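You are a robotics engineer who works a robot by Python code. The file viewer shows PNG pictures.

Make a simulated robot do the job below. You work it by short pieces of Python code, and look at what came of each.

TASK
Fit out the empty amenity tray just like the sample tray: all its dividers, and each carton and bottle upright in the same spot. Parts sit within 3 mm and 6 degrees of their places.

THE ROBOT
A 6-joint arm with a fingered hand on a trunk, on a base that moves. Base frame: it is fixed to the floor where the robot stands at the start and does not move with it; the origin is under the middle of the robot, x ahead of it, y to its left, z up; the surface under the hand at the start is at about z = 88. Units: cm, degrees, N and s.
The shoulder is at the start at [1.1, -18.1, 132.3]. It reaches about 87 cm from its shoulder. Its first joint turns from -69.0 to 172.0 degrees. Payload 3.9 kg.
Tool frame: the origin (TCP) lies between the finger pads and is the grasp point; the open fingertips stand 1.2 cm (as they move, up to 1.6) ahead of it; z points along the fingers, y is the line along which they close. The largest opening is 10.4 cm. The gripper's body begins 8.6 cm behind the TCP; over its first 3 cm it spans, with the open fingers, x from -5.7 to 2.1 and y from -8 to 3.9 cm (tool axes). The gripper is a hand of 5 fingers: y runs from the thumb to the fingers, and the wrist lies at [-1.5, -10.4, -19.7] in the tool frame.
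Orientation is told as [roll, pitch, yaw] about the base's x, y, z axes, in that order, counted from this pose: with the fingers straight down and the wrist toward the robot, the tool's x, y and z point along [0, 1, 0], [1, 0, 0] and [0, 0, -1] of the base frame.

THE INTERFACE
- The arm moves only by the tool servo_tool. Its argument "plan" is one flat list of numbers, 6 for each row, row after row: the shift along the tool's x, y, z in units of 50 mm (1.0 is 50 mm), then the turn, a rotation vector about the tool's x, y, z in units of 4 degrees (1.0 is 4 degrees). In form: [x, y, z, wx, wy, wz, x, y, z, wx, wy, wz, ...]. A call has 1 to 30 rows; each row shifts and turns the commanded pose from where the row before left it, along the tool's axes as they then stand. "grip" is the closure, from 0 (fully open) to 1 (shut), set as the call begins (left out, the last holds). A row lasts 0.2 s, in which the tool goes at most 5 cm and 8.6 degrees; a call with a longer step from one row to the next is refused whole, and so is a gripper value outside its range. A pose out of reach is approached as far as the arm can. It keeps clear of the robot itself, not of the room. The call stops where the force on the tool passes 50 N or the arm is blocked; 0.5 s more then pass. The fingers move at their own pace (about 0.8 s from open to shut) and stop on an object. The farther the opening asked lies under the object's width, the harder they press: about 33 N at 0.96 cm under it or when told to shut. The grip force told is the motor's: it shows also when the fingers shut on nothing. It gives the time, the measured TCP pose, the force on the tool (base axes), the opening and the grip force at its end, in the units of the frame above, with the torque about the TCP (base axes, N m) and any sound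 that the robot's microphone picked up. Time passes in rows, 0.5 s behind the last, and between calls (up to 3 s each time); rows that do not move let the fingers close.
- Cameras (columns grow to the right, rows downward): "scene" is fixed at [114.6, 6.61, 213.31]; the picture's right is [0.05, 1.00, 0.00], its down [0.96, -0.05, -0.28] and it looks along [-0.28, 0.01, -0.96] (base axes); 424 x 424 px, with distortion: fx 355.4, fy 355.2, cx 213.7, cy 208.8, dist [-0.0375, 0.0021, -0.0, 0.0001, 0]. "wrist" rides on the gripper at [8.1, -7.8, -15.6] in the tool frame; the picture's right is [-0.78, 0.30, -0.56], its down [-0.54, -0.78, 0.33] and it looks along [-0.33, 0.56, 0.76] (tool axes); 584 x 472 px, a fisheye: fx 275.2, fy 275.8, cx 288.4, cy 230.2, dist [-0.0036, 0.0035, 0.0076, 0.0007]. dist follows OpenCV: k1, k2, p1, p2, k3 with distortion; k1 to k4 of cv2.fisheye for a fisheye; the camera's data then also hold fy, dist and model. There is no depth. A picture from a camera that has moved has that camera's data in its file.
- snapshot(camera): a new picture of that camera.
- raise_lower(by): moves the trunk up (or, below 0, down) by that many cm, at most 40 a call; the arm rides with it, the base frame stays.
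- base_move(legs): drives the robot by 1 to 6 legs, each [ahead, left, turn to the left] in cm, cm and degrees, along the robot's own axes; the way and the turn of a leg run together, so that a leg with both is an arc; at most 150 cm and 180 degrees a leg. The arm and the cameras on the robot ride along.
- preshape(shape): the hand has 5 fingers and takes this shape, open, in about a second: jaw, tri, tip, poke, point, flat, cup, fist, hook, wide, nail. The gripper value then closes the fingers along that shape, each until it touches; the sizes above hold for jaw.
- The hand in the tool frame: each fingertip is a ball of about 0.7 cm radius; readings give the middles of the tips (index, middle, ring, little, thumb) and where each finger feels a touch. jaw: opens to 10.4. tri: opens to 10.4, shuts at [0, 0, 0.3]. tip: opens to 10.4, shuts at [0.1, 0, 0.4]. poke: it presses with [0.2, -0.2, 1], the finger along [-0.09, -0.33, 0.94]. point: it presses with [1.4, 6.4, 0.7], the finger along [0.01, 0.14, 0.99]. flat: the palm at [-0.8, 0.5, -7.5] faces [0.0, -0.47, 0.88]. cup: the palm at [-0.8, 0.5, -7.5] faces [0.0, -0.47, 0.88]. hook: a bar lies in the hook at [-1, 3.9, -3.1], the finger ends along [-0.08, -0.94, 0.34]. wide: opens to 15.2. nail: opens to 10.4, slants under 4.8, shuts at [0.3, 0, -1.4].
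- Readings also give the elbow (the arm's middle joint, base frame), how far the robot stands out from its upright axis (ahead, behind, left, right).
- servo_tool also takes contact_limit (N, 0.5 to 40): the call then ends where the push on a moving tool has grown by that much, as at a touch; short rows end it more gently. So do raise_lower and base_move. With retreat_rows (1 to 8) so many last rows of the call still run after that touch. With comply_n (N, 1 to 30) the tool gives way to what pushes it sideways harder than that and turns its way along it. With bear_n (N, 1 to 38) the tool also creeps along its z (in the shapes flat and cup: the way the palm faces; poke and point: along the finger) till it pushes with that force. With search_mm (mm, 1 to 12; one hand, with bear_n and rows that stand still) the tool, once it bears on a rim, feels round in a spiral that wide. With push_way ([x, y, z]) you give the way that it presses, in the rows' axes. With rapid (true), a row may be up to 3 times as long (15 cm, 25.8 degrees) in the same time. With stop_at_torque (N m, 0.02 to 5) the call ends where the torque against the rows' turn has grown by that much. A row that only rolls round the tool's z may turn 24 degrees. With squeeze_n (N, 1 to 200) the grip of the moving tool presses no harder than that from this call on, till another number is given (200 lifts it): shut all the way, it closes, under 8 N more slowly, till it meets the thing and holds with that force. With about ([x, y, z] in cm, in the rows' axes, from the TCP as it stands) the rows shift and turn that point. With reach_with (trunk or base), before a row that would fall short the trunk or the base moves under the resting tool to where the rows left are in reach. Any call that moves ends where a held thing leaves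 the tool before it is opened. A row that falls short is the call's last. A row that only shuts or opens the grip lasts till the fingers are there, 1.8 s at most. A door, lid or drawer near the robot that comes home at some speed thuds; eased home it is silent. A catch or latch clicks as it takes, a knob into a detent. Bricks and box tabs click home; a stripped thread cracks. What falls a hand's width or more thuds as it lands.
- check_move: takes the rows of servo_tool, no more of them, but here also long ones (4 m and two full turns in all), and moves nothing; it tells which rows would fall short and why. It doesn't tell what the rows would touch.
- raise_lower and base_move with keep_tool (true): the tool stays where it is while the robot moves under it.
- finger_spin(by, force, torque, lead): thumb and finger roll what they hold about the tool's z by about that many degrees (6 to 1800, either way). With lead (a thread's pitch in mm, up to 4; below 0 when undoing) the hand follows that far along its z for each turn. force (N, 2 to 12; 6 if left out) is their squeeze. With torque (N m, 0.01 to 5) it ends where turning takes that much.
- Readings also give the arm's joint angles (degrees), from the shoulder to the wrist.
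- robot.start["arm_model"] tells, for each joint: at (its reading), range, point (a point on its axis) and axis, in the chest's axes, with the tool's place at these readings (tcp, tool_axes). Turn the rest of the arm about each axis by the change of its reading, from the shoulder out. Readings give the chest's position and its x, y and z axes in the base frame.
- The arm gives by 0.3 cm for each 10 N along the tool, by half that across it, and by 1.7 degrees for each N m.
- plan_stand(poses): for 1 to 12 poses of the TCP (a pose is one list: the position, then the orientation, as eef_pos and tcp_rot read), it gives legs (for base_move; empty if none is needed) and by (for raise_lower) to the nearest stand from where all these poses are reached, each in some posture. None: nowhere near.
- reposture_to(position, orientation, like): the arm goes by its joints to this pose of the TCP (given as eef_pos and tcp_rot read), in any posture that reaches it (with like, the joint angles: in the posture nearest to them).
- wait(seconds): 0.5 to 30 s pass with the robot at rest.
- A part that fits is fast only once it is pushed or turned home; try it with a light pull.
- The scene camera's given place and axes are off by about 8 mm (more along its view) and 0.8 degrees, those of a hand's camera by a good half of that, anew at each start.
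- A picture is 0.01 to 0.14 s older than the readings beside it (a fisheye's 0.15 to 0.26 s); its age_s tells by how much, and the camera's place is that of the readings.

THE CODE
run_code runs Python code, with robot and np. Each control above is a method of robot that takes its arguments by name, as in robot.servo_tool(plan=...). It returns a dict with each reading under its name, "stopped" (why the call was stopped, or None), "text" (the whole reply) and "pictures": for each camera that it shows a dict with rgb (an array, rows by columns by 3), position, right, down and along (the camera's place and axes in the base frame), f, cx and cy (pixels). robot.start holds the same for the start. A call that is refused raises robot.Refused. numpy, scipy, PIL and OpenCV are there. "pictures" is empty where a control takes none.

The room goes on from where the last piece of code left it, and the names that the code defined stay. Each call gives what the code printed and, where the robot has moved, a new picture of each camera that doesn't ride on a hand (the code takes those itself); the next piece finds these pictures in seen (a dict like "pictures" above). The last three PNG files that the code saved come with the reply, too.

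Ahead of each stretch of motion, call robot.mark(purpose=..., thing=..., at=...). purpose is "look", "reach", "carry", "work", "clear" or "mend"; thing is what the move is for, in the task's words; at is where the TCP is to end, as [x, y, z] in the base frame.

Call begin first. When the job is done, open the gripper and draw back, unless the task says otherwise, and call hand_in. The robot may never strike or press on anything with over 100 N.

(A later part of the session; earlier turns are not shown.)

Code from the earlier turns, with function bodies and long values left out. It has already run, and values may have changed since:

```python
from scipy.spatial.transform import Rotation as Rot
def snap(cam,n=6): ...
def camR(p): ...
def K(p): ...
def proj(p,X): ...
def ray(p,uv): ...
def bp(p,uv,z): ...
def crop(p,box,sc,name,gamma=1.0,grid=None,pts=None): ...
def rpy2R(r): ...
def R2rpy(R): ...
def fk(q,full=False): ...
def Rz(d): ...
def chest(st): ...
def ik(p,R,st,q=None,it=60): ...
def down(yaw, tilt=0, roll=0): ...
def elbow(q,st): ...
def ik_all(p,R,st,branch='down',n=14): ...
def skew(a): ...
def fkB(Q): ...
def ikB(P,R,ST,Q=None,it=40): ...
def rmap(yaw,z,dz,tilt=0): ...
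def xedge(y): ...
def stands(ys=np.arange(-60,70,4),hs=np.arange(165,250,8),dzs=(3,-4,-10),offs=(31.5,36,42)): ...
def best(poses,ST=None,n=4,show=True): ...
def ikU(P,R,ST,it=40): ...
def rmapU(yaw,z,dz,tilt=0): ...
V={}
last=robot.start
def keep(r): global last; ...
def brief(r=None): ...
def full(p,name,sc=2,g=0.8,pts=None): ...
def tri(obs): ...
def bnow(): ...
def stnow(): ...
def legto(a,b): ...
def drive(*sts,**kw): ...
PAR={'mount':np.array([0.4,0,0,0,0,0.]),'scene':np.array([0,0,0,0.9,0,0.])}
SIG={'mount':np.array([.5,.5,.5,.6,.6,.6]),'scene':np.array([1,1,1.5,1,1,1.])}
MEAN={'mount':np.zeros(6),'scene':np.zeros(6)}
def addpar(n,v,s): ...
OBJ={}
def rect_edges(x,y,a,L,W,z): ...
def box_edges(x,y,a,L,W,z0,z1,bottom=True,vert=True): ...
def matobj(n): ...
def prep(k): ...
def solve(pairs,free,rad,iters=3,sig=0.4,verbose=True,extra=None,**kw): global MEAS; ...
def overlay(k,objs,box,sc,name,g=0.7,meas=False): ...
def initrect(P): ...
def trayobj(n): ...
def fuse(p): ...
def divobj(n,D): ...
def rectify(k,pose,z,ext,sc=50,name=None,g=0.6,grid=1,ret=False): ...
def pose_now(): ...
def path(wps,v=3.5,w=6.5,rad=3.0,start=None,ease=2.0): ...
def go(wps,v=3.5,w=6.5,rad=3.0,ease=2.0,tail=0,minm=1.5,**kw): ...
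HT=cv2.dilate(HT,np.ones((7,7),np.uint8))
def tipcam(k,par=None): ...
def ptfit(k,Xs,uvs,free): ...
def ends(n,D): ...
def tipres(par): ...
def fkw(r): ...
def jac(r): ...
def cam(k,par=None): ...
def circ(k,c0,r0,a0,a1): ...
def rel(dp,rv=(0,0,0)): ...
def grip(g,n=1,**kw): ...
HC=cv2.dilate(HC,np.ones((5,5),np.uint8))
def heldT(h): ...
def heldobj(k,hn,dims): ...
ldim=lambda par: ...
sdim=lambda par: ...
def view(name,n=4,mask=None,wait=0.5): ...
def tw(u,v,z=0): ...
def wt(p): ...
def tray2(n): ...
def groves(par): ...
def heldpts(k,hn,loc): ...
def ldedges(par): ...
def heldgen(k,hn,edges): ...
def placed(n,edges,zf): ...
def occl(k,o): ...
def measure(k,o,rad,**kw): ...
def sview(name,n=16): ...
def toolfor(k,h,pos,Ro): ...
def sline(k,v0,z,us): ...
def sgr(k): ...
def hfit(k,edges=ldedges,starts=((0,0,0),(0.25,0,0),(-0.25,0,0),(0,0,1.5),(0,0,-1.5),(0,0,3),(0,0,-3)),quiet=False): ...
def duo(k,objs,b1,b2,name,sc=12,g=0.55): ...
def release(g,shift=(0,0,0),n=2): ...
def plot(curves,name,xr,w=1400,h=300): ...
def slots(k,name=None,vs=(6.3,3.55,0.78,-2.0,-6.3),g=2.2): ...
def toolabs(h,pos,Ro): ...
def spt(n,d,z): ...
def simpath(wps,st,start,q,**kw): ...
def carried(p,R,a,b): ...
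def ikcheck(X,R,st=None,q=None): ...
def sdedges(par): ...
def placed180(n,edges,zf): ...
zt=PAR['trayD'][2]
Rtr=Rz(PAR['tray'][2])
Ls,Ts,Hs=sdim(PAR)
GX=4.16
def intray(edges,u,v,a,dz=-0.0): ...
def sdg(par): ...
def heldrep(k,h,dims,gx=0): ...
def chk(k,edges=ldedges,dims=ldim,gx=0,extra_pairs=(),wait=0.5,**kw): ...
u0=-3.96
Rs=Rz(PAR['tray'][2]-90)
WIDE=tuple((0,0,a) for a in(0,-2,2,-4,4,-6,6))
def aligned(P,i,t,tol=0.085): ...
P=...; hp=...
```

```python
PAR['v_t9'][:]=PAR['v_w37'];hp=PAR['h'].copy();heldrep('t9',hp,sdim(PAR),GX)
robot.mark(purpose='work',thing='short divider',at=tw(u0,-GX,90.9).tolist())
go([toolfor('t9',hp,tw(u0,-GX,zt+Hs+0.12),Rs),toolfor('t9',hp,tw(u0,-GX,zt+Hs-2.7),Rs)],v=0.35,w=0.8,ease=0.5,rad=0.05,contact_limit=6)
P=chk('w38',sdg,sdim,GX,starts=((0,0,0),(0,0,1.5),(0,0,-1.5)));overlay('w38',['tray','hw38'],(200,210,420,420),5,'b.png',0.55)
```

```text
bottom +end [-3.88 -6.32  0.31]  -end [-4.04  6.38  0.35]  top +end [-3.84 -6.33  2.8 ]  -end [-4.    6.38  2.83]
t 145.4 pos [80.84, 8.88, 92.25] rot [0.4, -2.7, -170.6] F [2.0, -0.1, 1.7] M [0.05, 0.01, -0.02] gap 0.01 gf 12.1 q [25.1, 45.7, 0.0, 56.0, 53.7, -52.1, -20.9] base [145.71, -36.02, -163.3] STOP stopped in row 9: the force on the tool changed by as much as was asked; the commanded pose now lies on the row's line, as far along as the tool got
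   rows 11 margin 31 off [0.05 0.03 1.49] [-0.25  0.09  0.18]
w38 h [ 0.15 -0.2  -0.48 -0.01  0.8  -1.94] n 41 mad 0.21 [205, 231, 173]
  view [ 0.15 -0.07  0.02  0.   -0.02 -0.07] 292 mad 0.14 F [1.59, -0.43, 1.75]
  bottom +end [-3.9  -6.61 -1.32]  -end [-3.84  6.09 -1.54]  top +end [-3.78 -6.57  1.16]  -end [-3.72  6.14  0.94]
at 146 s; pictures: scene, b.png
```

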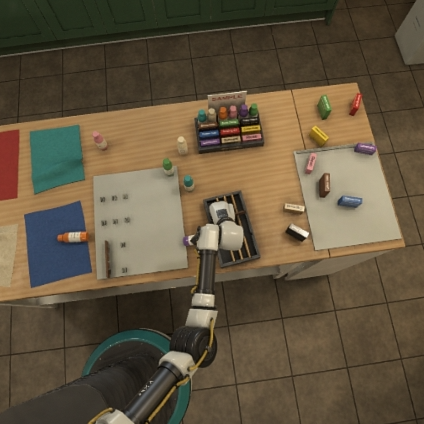

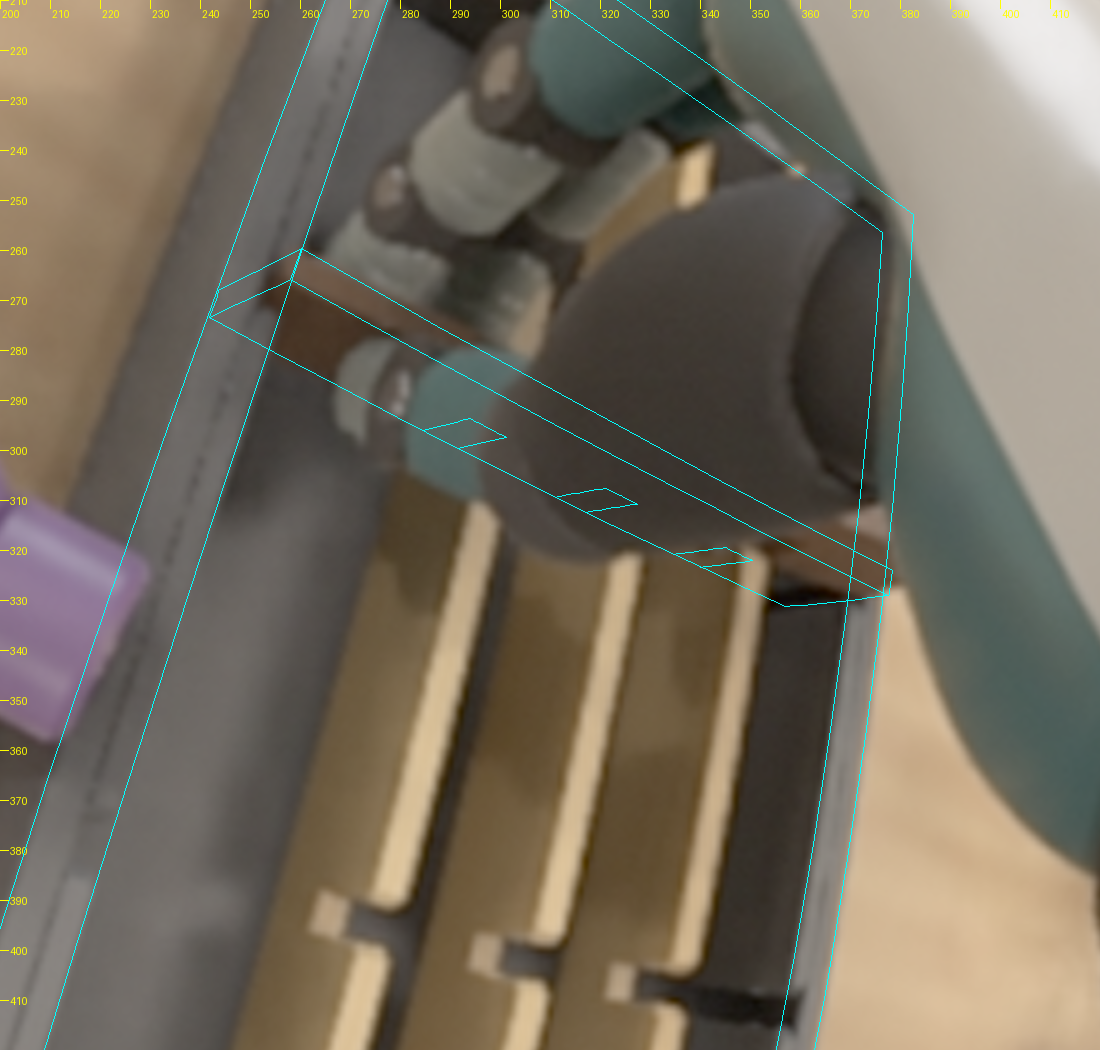

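```python
SIG['h'][:]=[.2,.15,.1,3,8,6];bs=[]
for pt in(-2,-4,-6,-8):
    PAR['h']=np.array([0.02,-0.05,-0.5,2.3,pt,-2.4]);MEAN['h'][4]=pt
    for rad in(2.5,1.2): res=solve([('w38','hw38')],['h'],rad,iters=2,step=2,endm=1.2,verbose=False)
    r=res['w38','hw38'];m=MEAS['w38','hw38'];bs.append(((np.exp(-(r/0.4)**2)*np.minimum(m[:,6],12)).sum(),PAR['h'].copy()));print(bs[-1])
PAR['h']=max(bs,key=lambda b:b[0])[1];heldrep('w38',PAR['h'],sdim(PAR),GX)
duo('w38',['tray','grv','hw38'],(235,245,295,310),(335,290,395,355),'a.png')
duo('w38',[],(235,245,295,310),(335,290,395,355),'b.png')
sview('s38');overlay('s38',[],(205,185,265,245),16,'c.png',0.6)
```

```text
(np.float64(167.9152462375122), array([ 0.08, -0.12, -0.48,  1.31, -2.9 , -2.14]))
(np.float64(187.0839841809992), array([ 0.03, -0.06, -0.5 ,  2.41, -7.2 , -2.48]))
(np.float64(193.76395713076013), array([ 0.03, -0.05, -0.5 ,  2.53, -7.31, -2.49]))
(np.float64(174.18804270463346), array([ 0.02, -0.05, -0.49,  2.5 , -7.31, -2.51]))
  bottom +end [-3.91 -6.13 -1.59]  -end [-3.93  6.49 -0.02]  top +end [-3.91 -6.43  0.88]  -end [-3.93  6.18  2.45]
at 146 s; pictures: a.png, b.png, c.png
```

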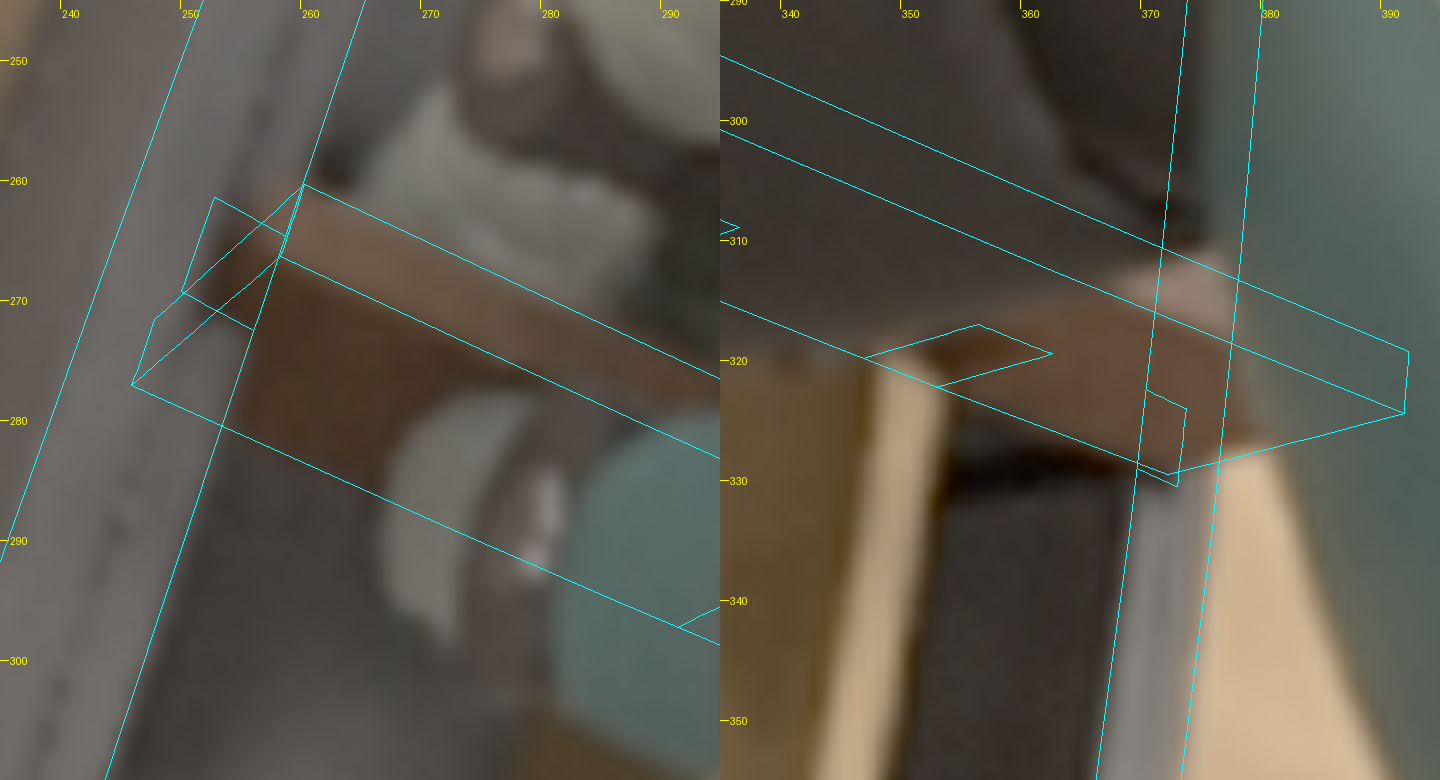

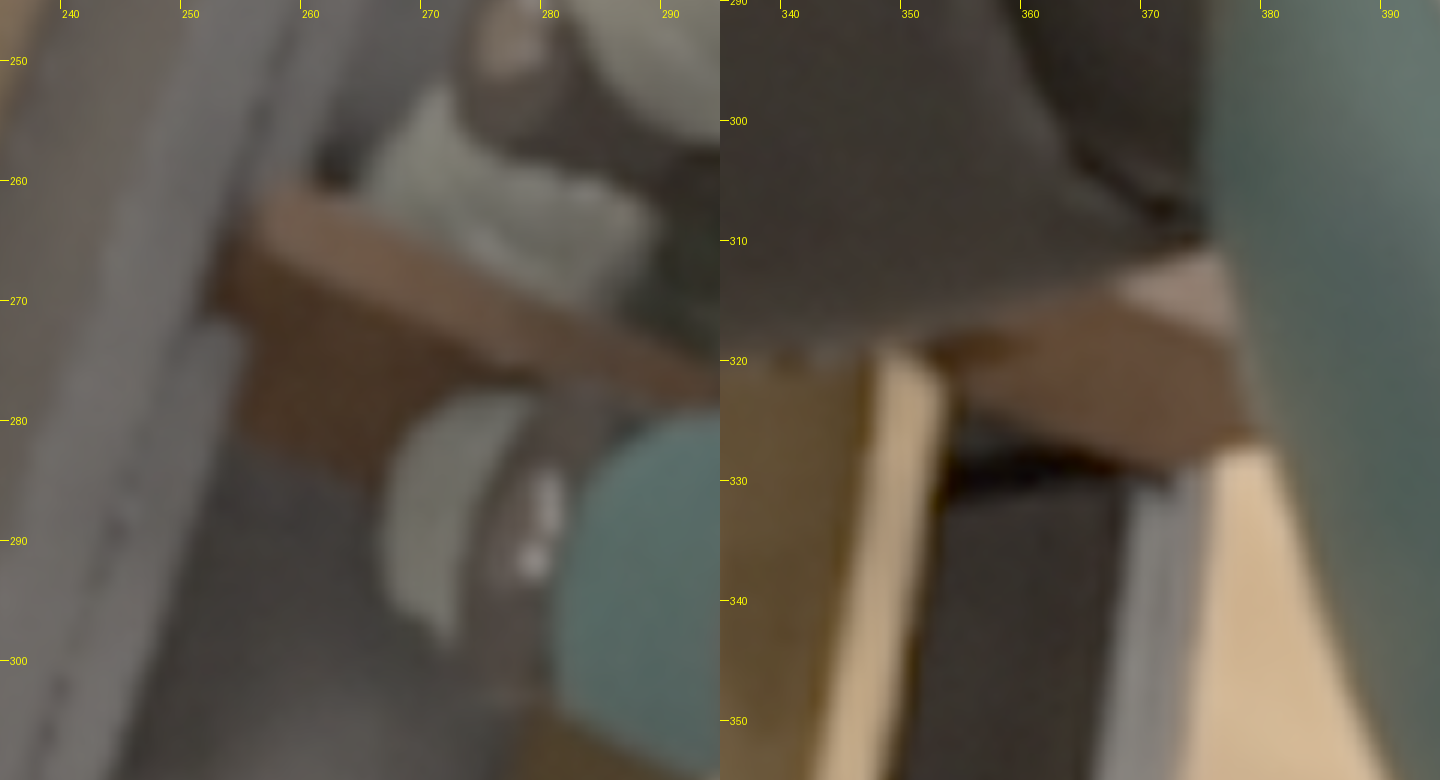

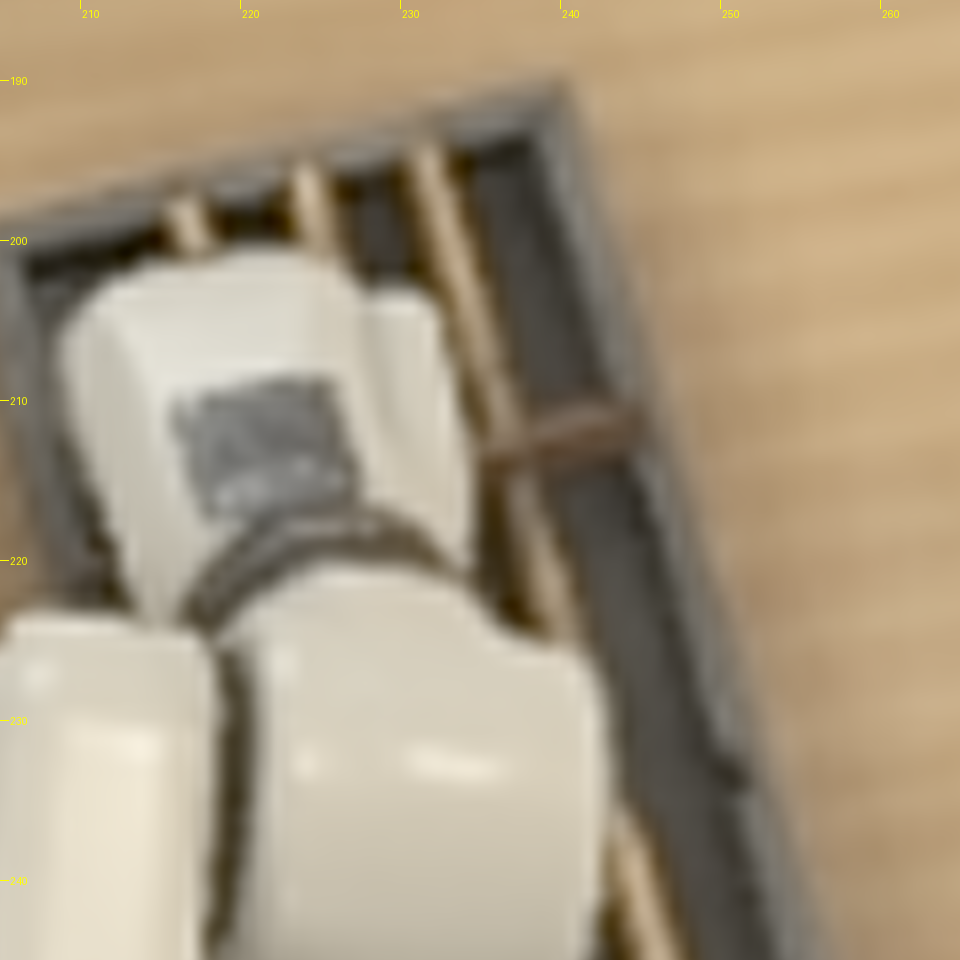

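```python
hp=np.array([0.09,-0.06,-0.5,2.3,-7.3,-2.5]);heldrep('w38',hp,sdim(PAR),GX)
def sdpose(u,vfar,zfar,pitch):
    # far bottom corner at (u,vfar,zfar); pitch>0: gripped end lower
    Ro=Rs@Rot.from_euler('y',pitch,degrees=True).as_matrix();return tw(u,vfar,zt+zfar)-Ro@np.array([-Ls/2-GX,0,-Hs]),Ro
robot.mark(purpose='mend',thing='short divider',at=tw(u0,-GX,92.4).tolist())
w1=toolfor('w38',hp,*sdpose(u0,6.3,0.08,3.5));w2=toolfor('w38',hp,*sdpose(u0,6.3,-0.9,0))
go([w1,w2],v=0.3,w=0.9,ease=0.5,rad=0.05,contact_limit=7)
def chkS(k,pts=(-2,-4.5,-7,-9)):
    view(k,mask=HC);OBJ['h'+k]=heldgen(k,'h',sdg);h0=PAR['h'].copy();bs=[]
    for pt in pts:
      for da in(0,-1.5,1.5):
        PAR['h']=h0.copy();PAR['h'][4]=MEAN['h'][4]=pt;PAR['h'][5]+=da
        for rad in(2.5,1.2): res=solve([(k,'h'+k)],['h'],rad,iters=2,step=2,endm=1.2,verbose=False)
        r=res[k,'h'+k];m=MEAS[k,'h'+k];bs.append(((np.exp(-(r/0.4)**2)*np.minimum(m[:,6],12)).sum(),PAR['h'].copy()))
    PAR['h']=max(bs,key=lambda b:b[0])[1];print(k,PAR['h'],[int(b[0]) for b in bs]);V[k]['occ']=occl(k,'h'+k);SIG['v_'+k][:]=[.15,.15,.1,.1,.1,.3]
    solve([(k,'tray')],['v_'+k],2,iters=3,step=3,endm=1.5,verbose=False);print('  view',PAR['v_'+k],'F',last.get('mean force'));return heldrep(k,PAR['h'],sdim(PAR),GX)
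P=chkS('w39');overlay('w39',['tray','grv','hw39'],(230,230,400,370),8,'a.png',0.55)
```

```text
bottom +end [-3.91 -6.18 -1.58]  -end [-3.93  6.43 -0.02]  top +end [-3.9  -6.49  0.88]  -end [-3.92  6.12  2.45]
t 147.9 pos [80.85, 8.93, 92.56] rot [7.2, -2.1, -171.2] F [2.4, 0.1, 1.4] M [0.05, -0.05, -0.05] gap 0.01 gf 11.8 q [31.5, 46.5, 0.0, 47.0, 61.3, -55.7, -27.0] base [145.71, -36.02, -163.3]  
   rows 9 margin 25 off [ 0.11  0.04 -0.01] [ 0.16 -0.03 -0.22]
w39 [ 0.15 -0.07 -0.5   3.15 -7.43 -1.68] [284, 287, 254, 290, 284, 232, 308, 221, 299, 238, 218, 295]
  view [ 0.11  0.    0.04  0.   -0.02  0.03] F [2.86, 0.9, 0.88]
  bottom +end [-3.93 -6.36 -0.93]  -end [-3.73  6.35 -0.86]  top +end [-3.97 -6.37  1.56]  -end [-3.78  6.34  1.62]
at 148 s; pictures: scene, a.png
```

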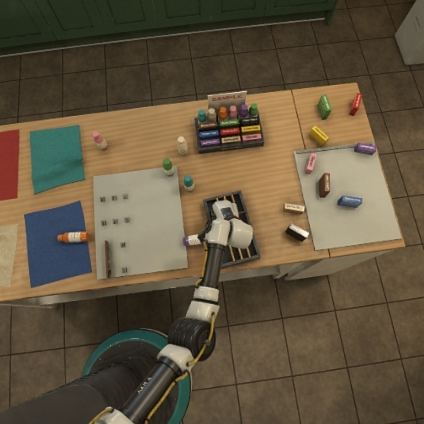

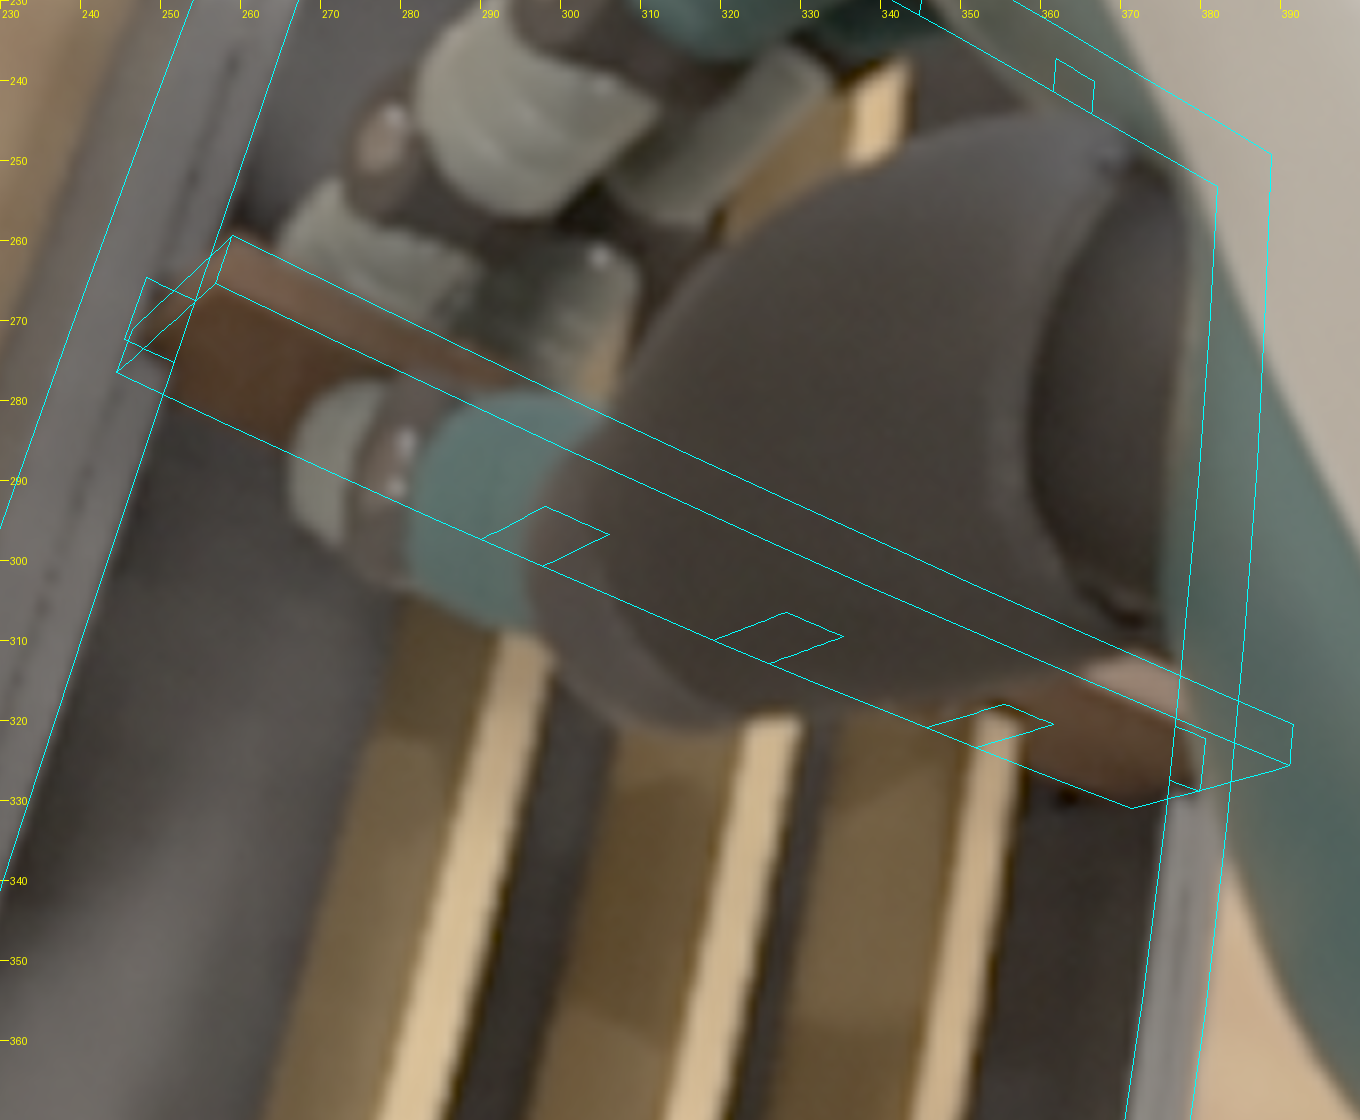

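```python
robot.mark(purpose='work',thing='short divider',at=tw(u0,-GX,90.9).tolist())
p,R=pose_now()
go([(p+Rtr@[0.12,0,-0.2],R),(p+Rtr@[0.14,0,-1.85],R)],v=0.3,ease=0.5,rad=0.1,contact_limit=8)
P=chkS('w40',(-5,-7,-9,-11));print(last['touch']);overlay('w40',['tray','grv','hw40'],(230,230,400,370),8,'a.png',0.55)
sview('s40');overlay('s40',[],(205,185,265,245),16,'c.png',0.6)
```

```text
t 150.8 pos [80.91, 8.8, 91.05] rot [7.2, -2.1, -171.1] F [3.7, -1.3, 1.5] M [0.04, 0.0, 0.01] gap 0.01 gf 12.4 q [33.7, 45.3, 0.0, 42.2, 61.6, -54.3, -30.8] base [145.71, -36.03, -163.3] STOP stopped in row 7: the force on the tool changed by as much as was asked; the commanded pose now lies on the row's line, as far along as the tool got
   rows 7 margin 20 off [ 0.   -0.15  0.37] [-0.06  0.    0.11]
w40 [  0.24  -0.05  -0.5    2.02 -19.47   3.72] [214, 191, 188, 219, 187, 226, 183, 170, 226, 192, 189, 209]
  view [ 0.09  0.11  0.05  0.02 -0.03  0.02] F [2.74, -0.6, 2.77]
  bottom +end [-4.09 -5.93 -2.74]  -end [-2.67  6.41 -0.05]  top +end [-4.14 -6.46 -0.31]  -end [-2.72  5.89  2.38]
[[0.88, 0.17, 0.45], [-0.98, 0.2, 0.3], None, None, [-0.09, -0.27, 0.38]]
at 151 s; pictures: scene, a.png, c.png
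```

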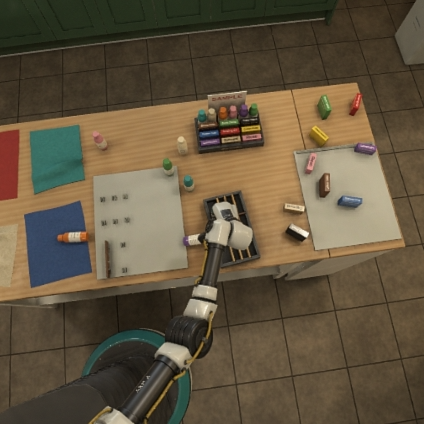

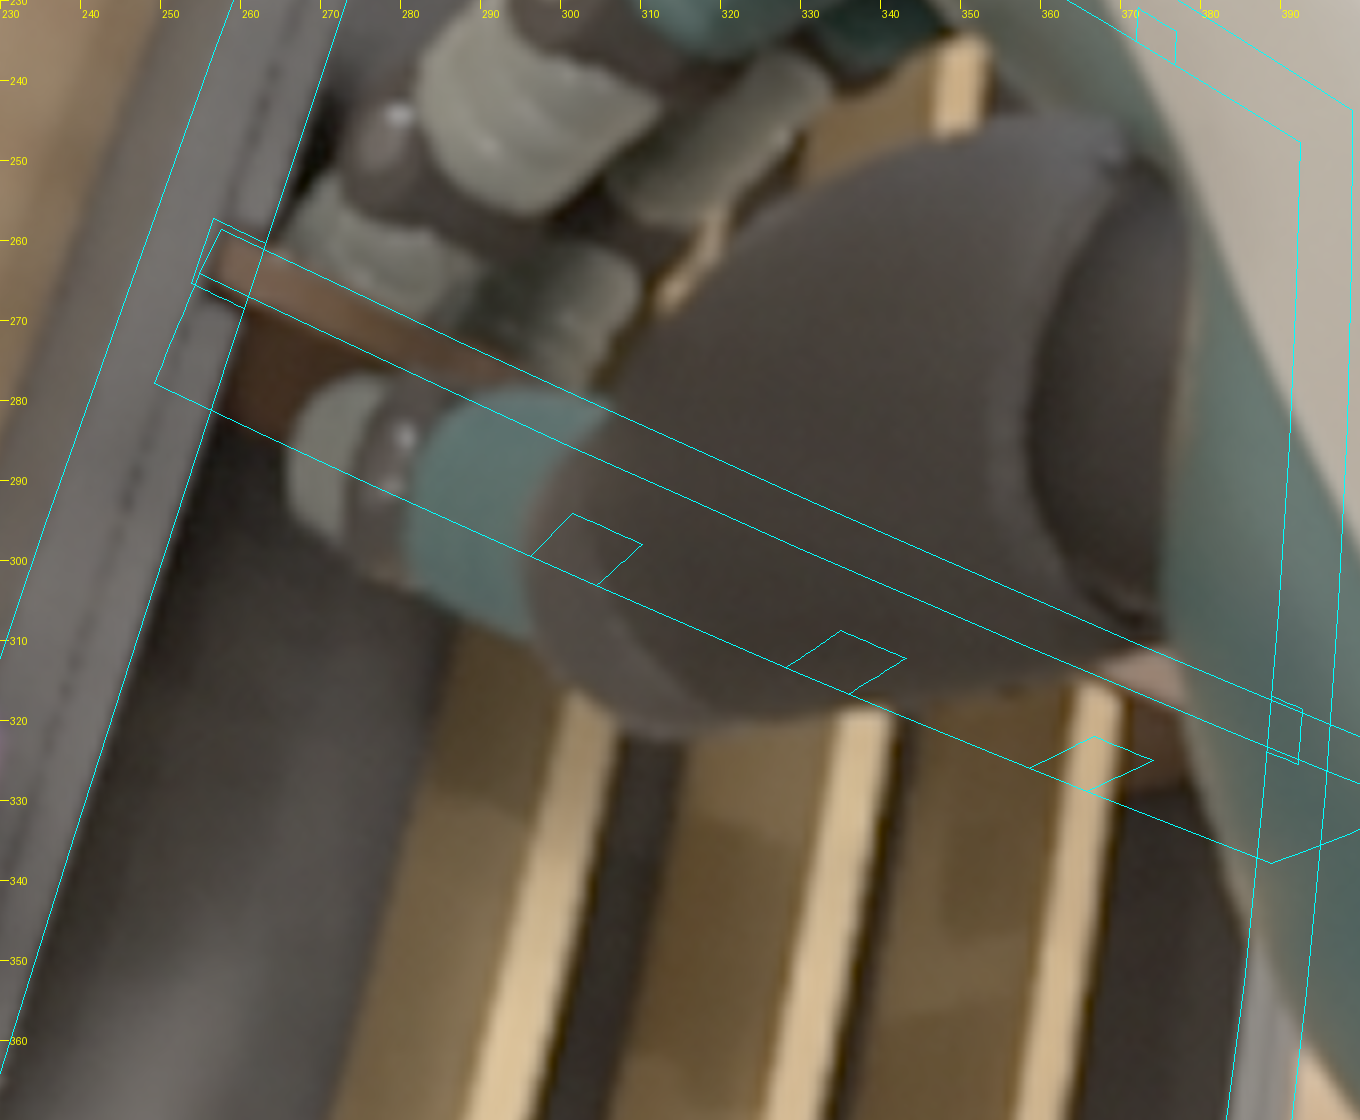

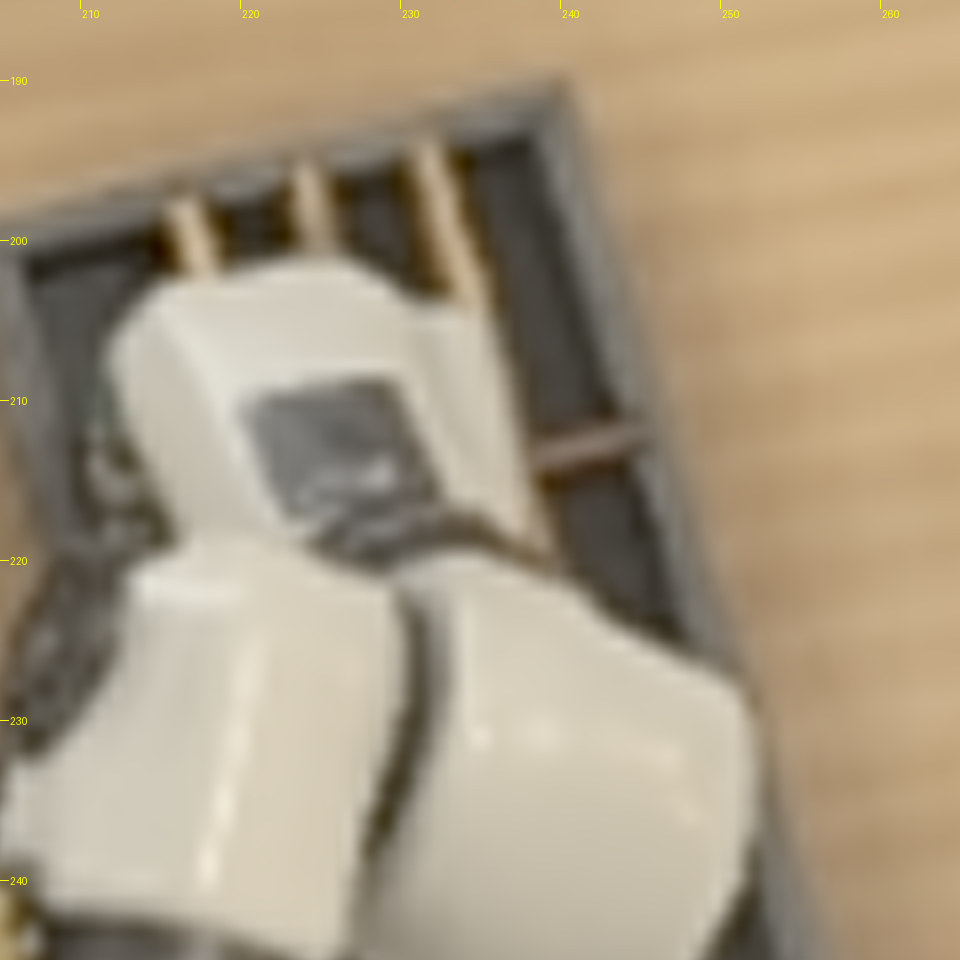

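```python
OBJ['E1']=intray(sdedges,-3.95,0,-90)
p,R=pose_now()
robot.mark(purpose='clear',thing='short divider',at=(p+[0,0,4]).tolist())
release(0.88,(0,-0.08,0));p,R=pose_now();go([(p+[0,0,4],R)],v=1.8,ease=1)
view('w41',mask=HT);SIG['v_w41'][:]=[.15,.15,.1,.1,.1,.3];solve([('w41','tray')],['v_w41'],2,iters=2,step=3,endm=1.5,verbose=2)
overlay('w41',['tray','E1'],(200,190,400,400),6,'a.png',0.55)
```

```text
t 153.6 pos [80.98, 8.77, 90.9] rot [7.4, -2.2, -171.1] F [-0.7, -1.1, -1.0] M [-0.03, 0.01, -0.01] gap 1.25 gf 0.1 q [32.5, 45.5, 0.0, 43.6, 62.0, -54.2, -30.0] base [145.71, -36.02, -163.3]  
   touch None
t 155.5 pos [80.92, 8.82, 95.12] rot [7.7, -2.2, -171.2] F [1.3, 0.1, -0.3] M [0.0, 0.0, 0.02] gap 1.25 gf 0.1 q [28.3, 49.1, 0.0, 54.1, 62.5, -57.9, -21.8] base [145.71, -36.02, -163.3]  
   rows 4 margin 23 off [-0.06  0.05  0.22] [-0.3  -0.05 -0.09]
n 284 mad px 0.13
  v_w41 [ 0.18 -0.02 -0.01  0.01 -0.02  0.06] +- [0.04 0.01 0.03 0.09 0.09 0.04]
at 156 s; pictures: scene, a.png
```

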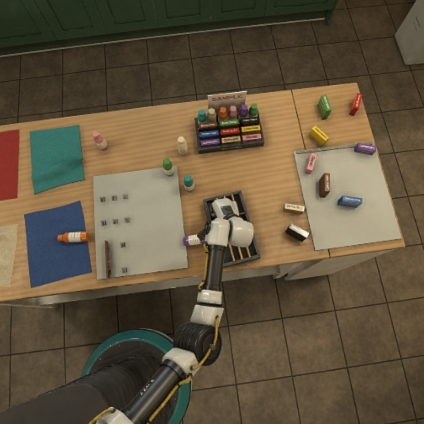

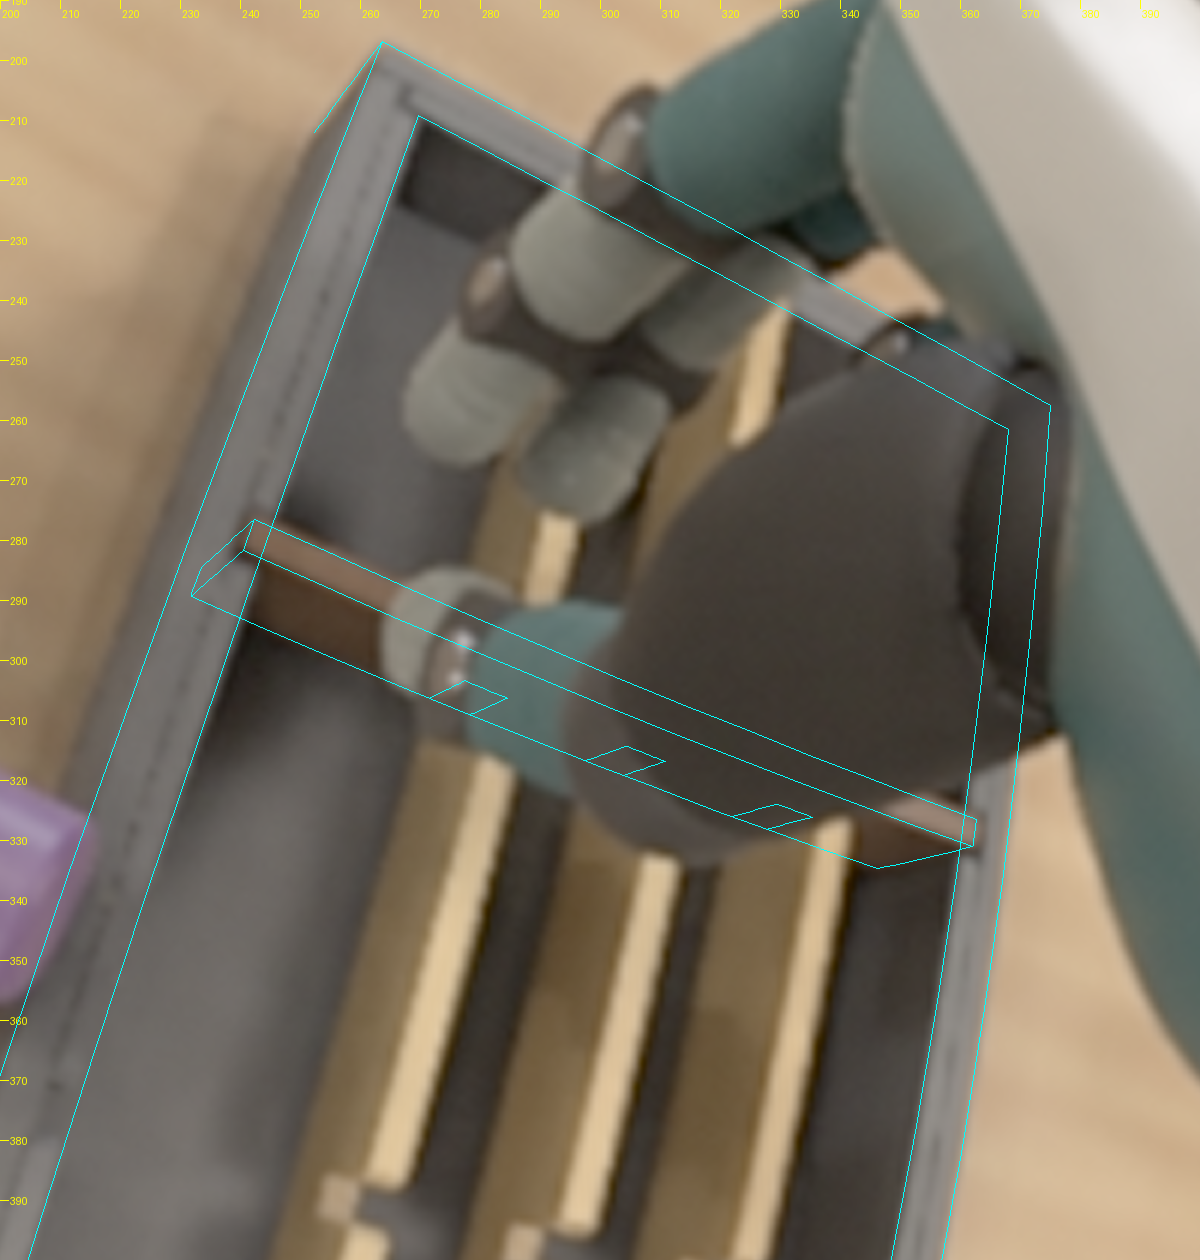

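```python
g2=spt('S2',-GX,93.6);Rg=down(PAR['S2'][2]+90)
robot.mark(purpose='reach',thing='short divider',at=spt('S2',-GX,90.8).tolist())
go([([85,-8,97],down(143)),(g2+[0,1,2.5],Rg),(g2,Rg)],v=3.6,w=7.3,rad=4,grip=0.75)
view('w42',mask=HT);SIG['v_w42'][:]=[.1,.1,.08,.1,.1,.2];solve([('w42','S2')],['v_w42'],2,iters=2,step=2,endm=1.5,verbose=2)
overlay('w42',['S2'],(190,230,400,380),5,'b.png')
assert np.abs(PAR['v_w42'][:3]).max()<0.35
go([toolfor('w42',np.array([0,-0.08,-0.5,0,0,0]),spt('S2',-GX,PAR['SD'][3]),Rz(PAR['S2'][2]+180))],v=1.5)
grip(1.0,squeeze_n=12)
u0=3.91;hexp=np.array([0.03,-0.02,-0.5,2.7,0.3,-2.5])
p,R=pose_now();tg,Rt=toolabs(hexp,*sdpose(u0,6.31,0.7,-1.5))
robot.mark(purpose='carry',thing='short divider',at=tw(u0,-GX,91.0).tolist())
go([(p+[0,0,1.6],R)],v=0.7,ease=1)
go([(p+[0,0.8,5],R),([88.5,-9,97],down(143)),(tg+[0.3,-1.5,2.2],Rt),(tg,Rt)],v=3.2,w=7,rad=4)
MEAN['h'][:]=hexp;PAR['h']=MEAN['h'].copy();SIG['h'][:]=[.2,.1,.06,3,1.0,6]
P=chk('w43',sdg,sdim,GX,('grv','E1'),starts=WIDE)
overlay('w43',['tray','grv','hw43','E1'],(200,170,400,380),6,'a.png',0.55)
```

```text
t 160.3 pos [88.73, -30.27, 93.46] rot [-0.2, 0.0, 94.7] F [0.3, 0.7, 1.3] M [0.0, 0.01, 0.01] gap 2.47 gf 0.1 q [38.1, -12.8, 0.0, 53.4, -45.8, -103.5, 104.5] base [145.71, -36.02, -163.3]  
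   rows 16 margin 9 off [ 0.26 -0.01 -0.14] [ 0.02 -0.2   0.11]
n 60 mad px 0.11
  v_w42 [-0.02  0.01 -0.01 -0.    0.    0.04] +- [0.03 0.03 0.07 0.1  0.1  0.16]
t 161.9 pos [88.45, -30.15, 90.77] rot [0.1, -0.1, 94.7] F [-0.6, -0.7, 0.1] M [0.0, 0.05, -0.02] gap 2.47 gf 0.1 q [38.1, -12.3, 0.0, 48.4, -44.8, -99.6, 108.1] base [145.71, -36.02, -163.3]  
   rows 4 margin 10 off [-0.03  0.04 -0.08] [0.09 0.11 0.15]
t 163.2 pos [88.31, -30.1, 90.93] rot [0.2, -0.1, 94.7] F [0.5, 2.1, 2.2] M [0.02, 0.05, -0.05] gap 0.02 gf 7.9 q [38.2, -12.2, 0.0, 48.5, -44.9, -99.6, 108.0] base [145.71, -36.02, -163.3]  
   tips [[0.98, 0.65, 0.46], [-0.85, 0.81, 0.44], [-2.56, -0.7, -5.55], [-3.59, -0.75, -6.29], [-0.02, -1.05, 0.37]] ['touch: [[0.98, 0.16, 0.58], [-0.55, 0.46, 0.98], -, -, [-0.06, -0.35, 0.3]]']
t 164.4 pos [88.47, -30.19, 92.38] rot [0.2, -0.1, 94.7] F [0.3, -0.1, -0.4] M [0.0, -0.01, 0.04] gap 0.02 gf 11.7 q [38.1, -12.6, 0.0, 51.6, -45.4, -101.8, 106.0] base [145.71, -36.03, -163.3]  
   rows 4 margin 10 off [ 0.16 -0.09 -0.15] [ 0.  0. -0.]
t 169.1 pos [88.7, 10.63, 94.47] rot [1.2, -2.6, -171.0] F [0.1, -0.9, -0.8] M [0.01, 0.02, -0.02] gap 0.02 gf 12.0 q [-8.6, 66.1, 0.0, 82.6, 67.7, -38.9, 0.8] base [145.71, -36.02, -163.3]  
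   rows 18 margin 8 off [ 0.08  0.15 -0.01] [ 0.06 -0.03 -0.02]
w43 h [ 0.01 -0.03 -0.51  5.11 -1.38 -6.4 ] n 48 mad 0.13 [249, 392, 101, 392, 160, 391, 219]
  view [ 0.   -0.03  0.06  0.11 -0.    0.01] 357 mad 0.12 F [-0.22, -0.01, -0.17]
  bottom +end [ 4.25 -6.25  1.05]  -end [3.39 6.43 1.15]  top +end [ 4.14 -6.27  3.53]  -end [3.28 6.41 3.63]
at 170 s; pictures: scene, b.png, a.png
```

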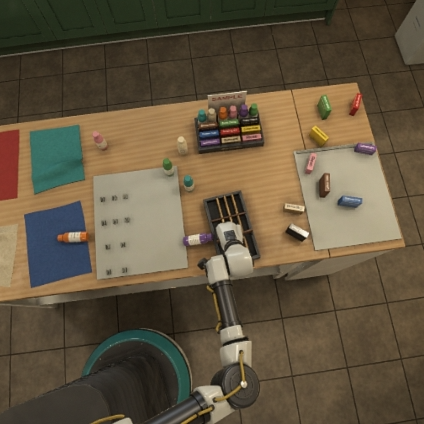

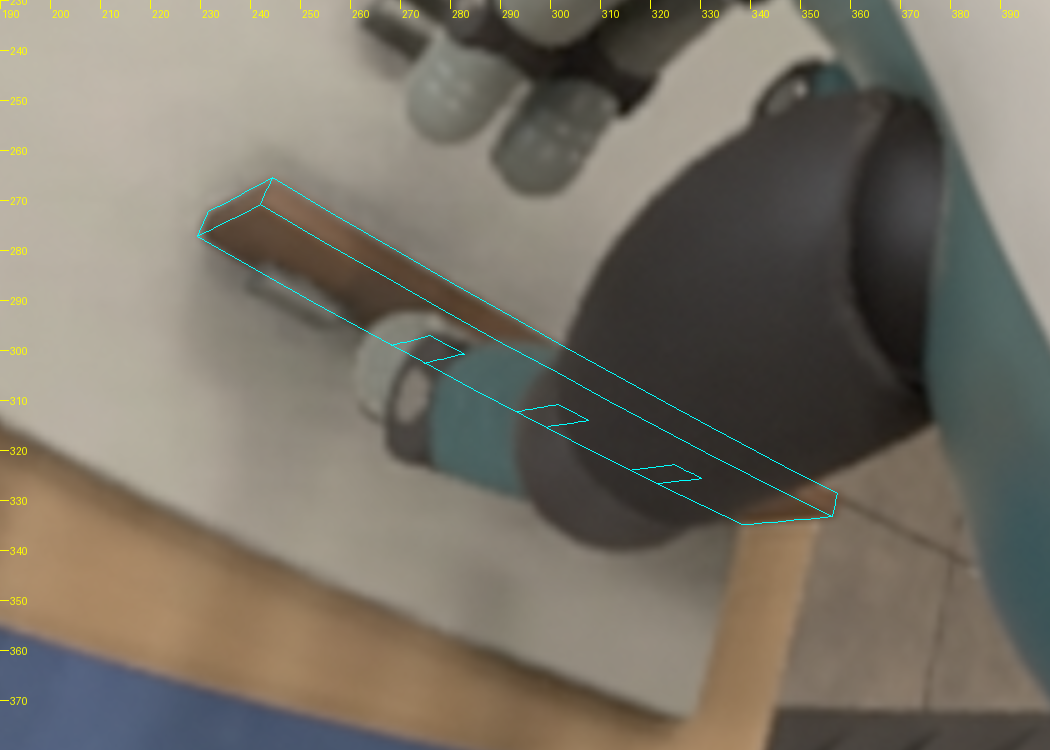

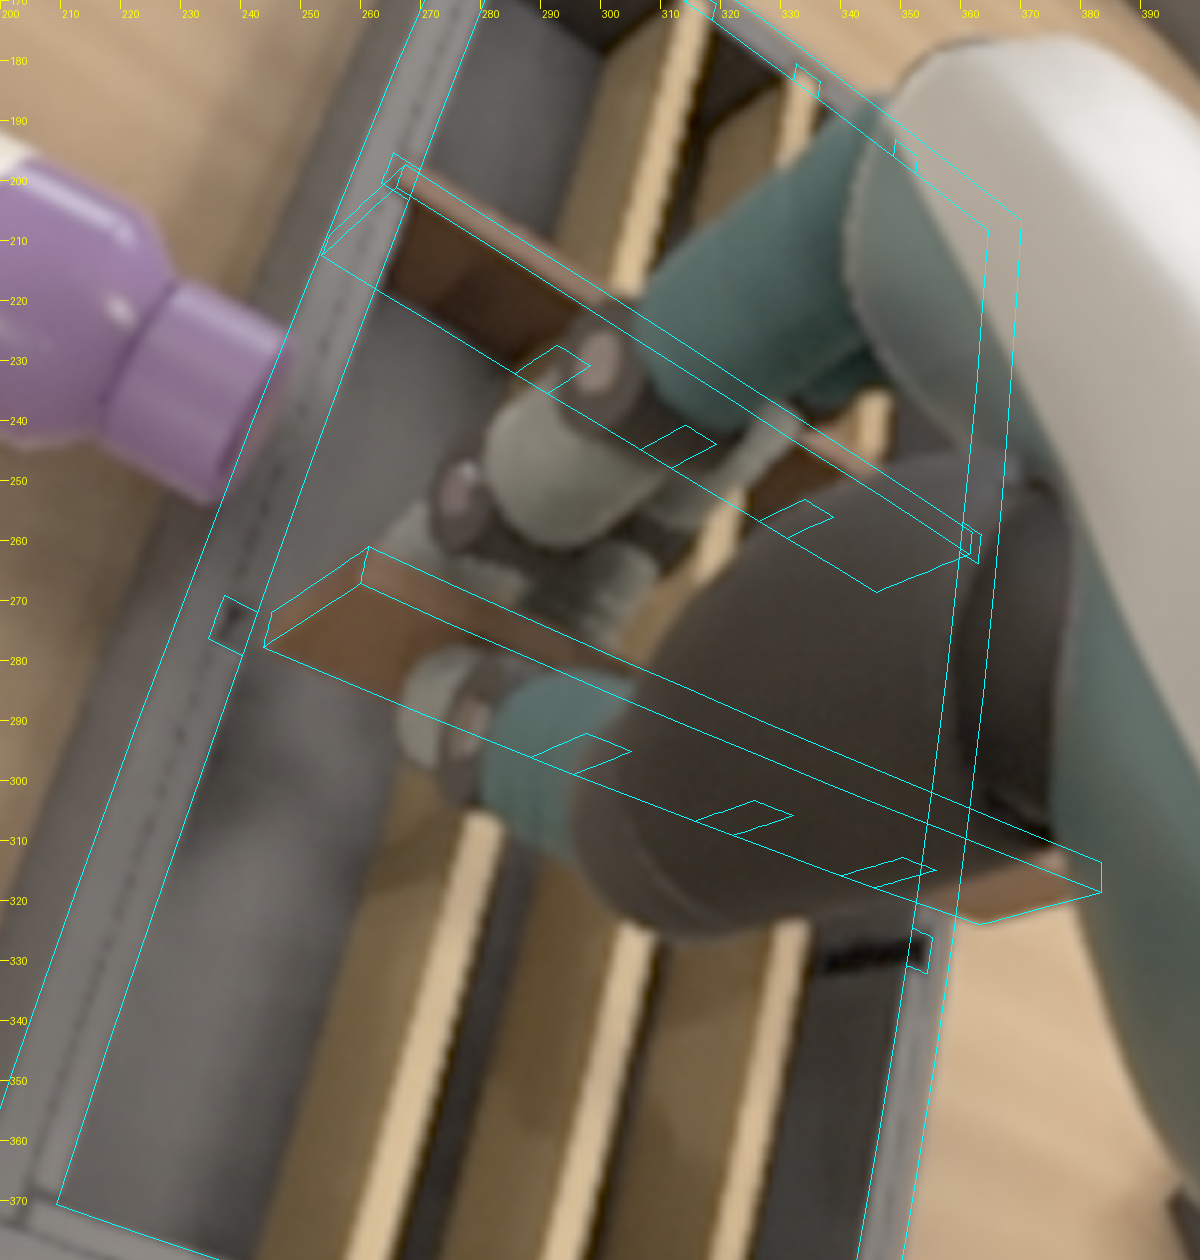

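```python
hp=PAR['h'].copy();MEAN['h'][4]=-1
go([toolfor('w43',hp,*sdpose(u0,6.32,0.25,-1))],v=0.5,w=1.8,ease=1)
P=chk('w44',sdg,sdim,GX,('grv','E1'),starts=((0,0,0),(0,0,1.5),(0,0,-1.5),(0,0,3)))
duo('w44',['tray','grv','hw44'],(225,245,285,310),(330,295,390,360),'a.png')
```

```text
t 170.7 pos [88.52, 10.46, 93.84] rot [3.1, -5.2, -175.0] F [0.2, -0.5, 0.0] M [-0.04, 0.0, -0.01] gap 0.02 gf 11.9 q [-11.3, 65.7, 0.0, 83.1, 64.9, -33.7, 7.3] base [145.71, -36.02, -163.3]  
   rows 4 margin 13 off [-0.07  0.   -0.03] [-0.34  0.25  0.02]
w44 h [ 0.   -0.03 -0.5   5.05 -1.45 -6.32] n 47 mad 0.12 [367, 367, 368, 264]
  view [ 0.16 -0.06  0.01  0.18 -0.11 -0.03] 356 mad 0.13 F [-0.24, -0.17, -0.32]
  bottom +end [ 3.96 -6.38  0.39]  -end [3.97 6.33 0.14]  top +end [ 3.97 -6.33  2.87]  -end [3.97 6.38 2.62]
at 171 s; pictures: scene, a.png
```

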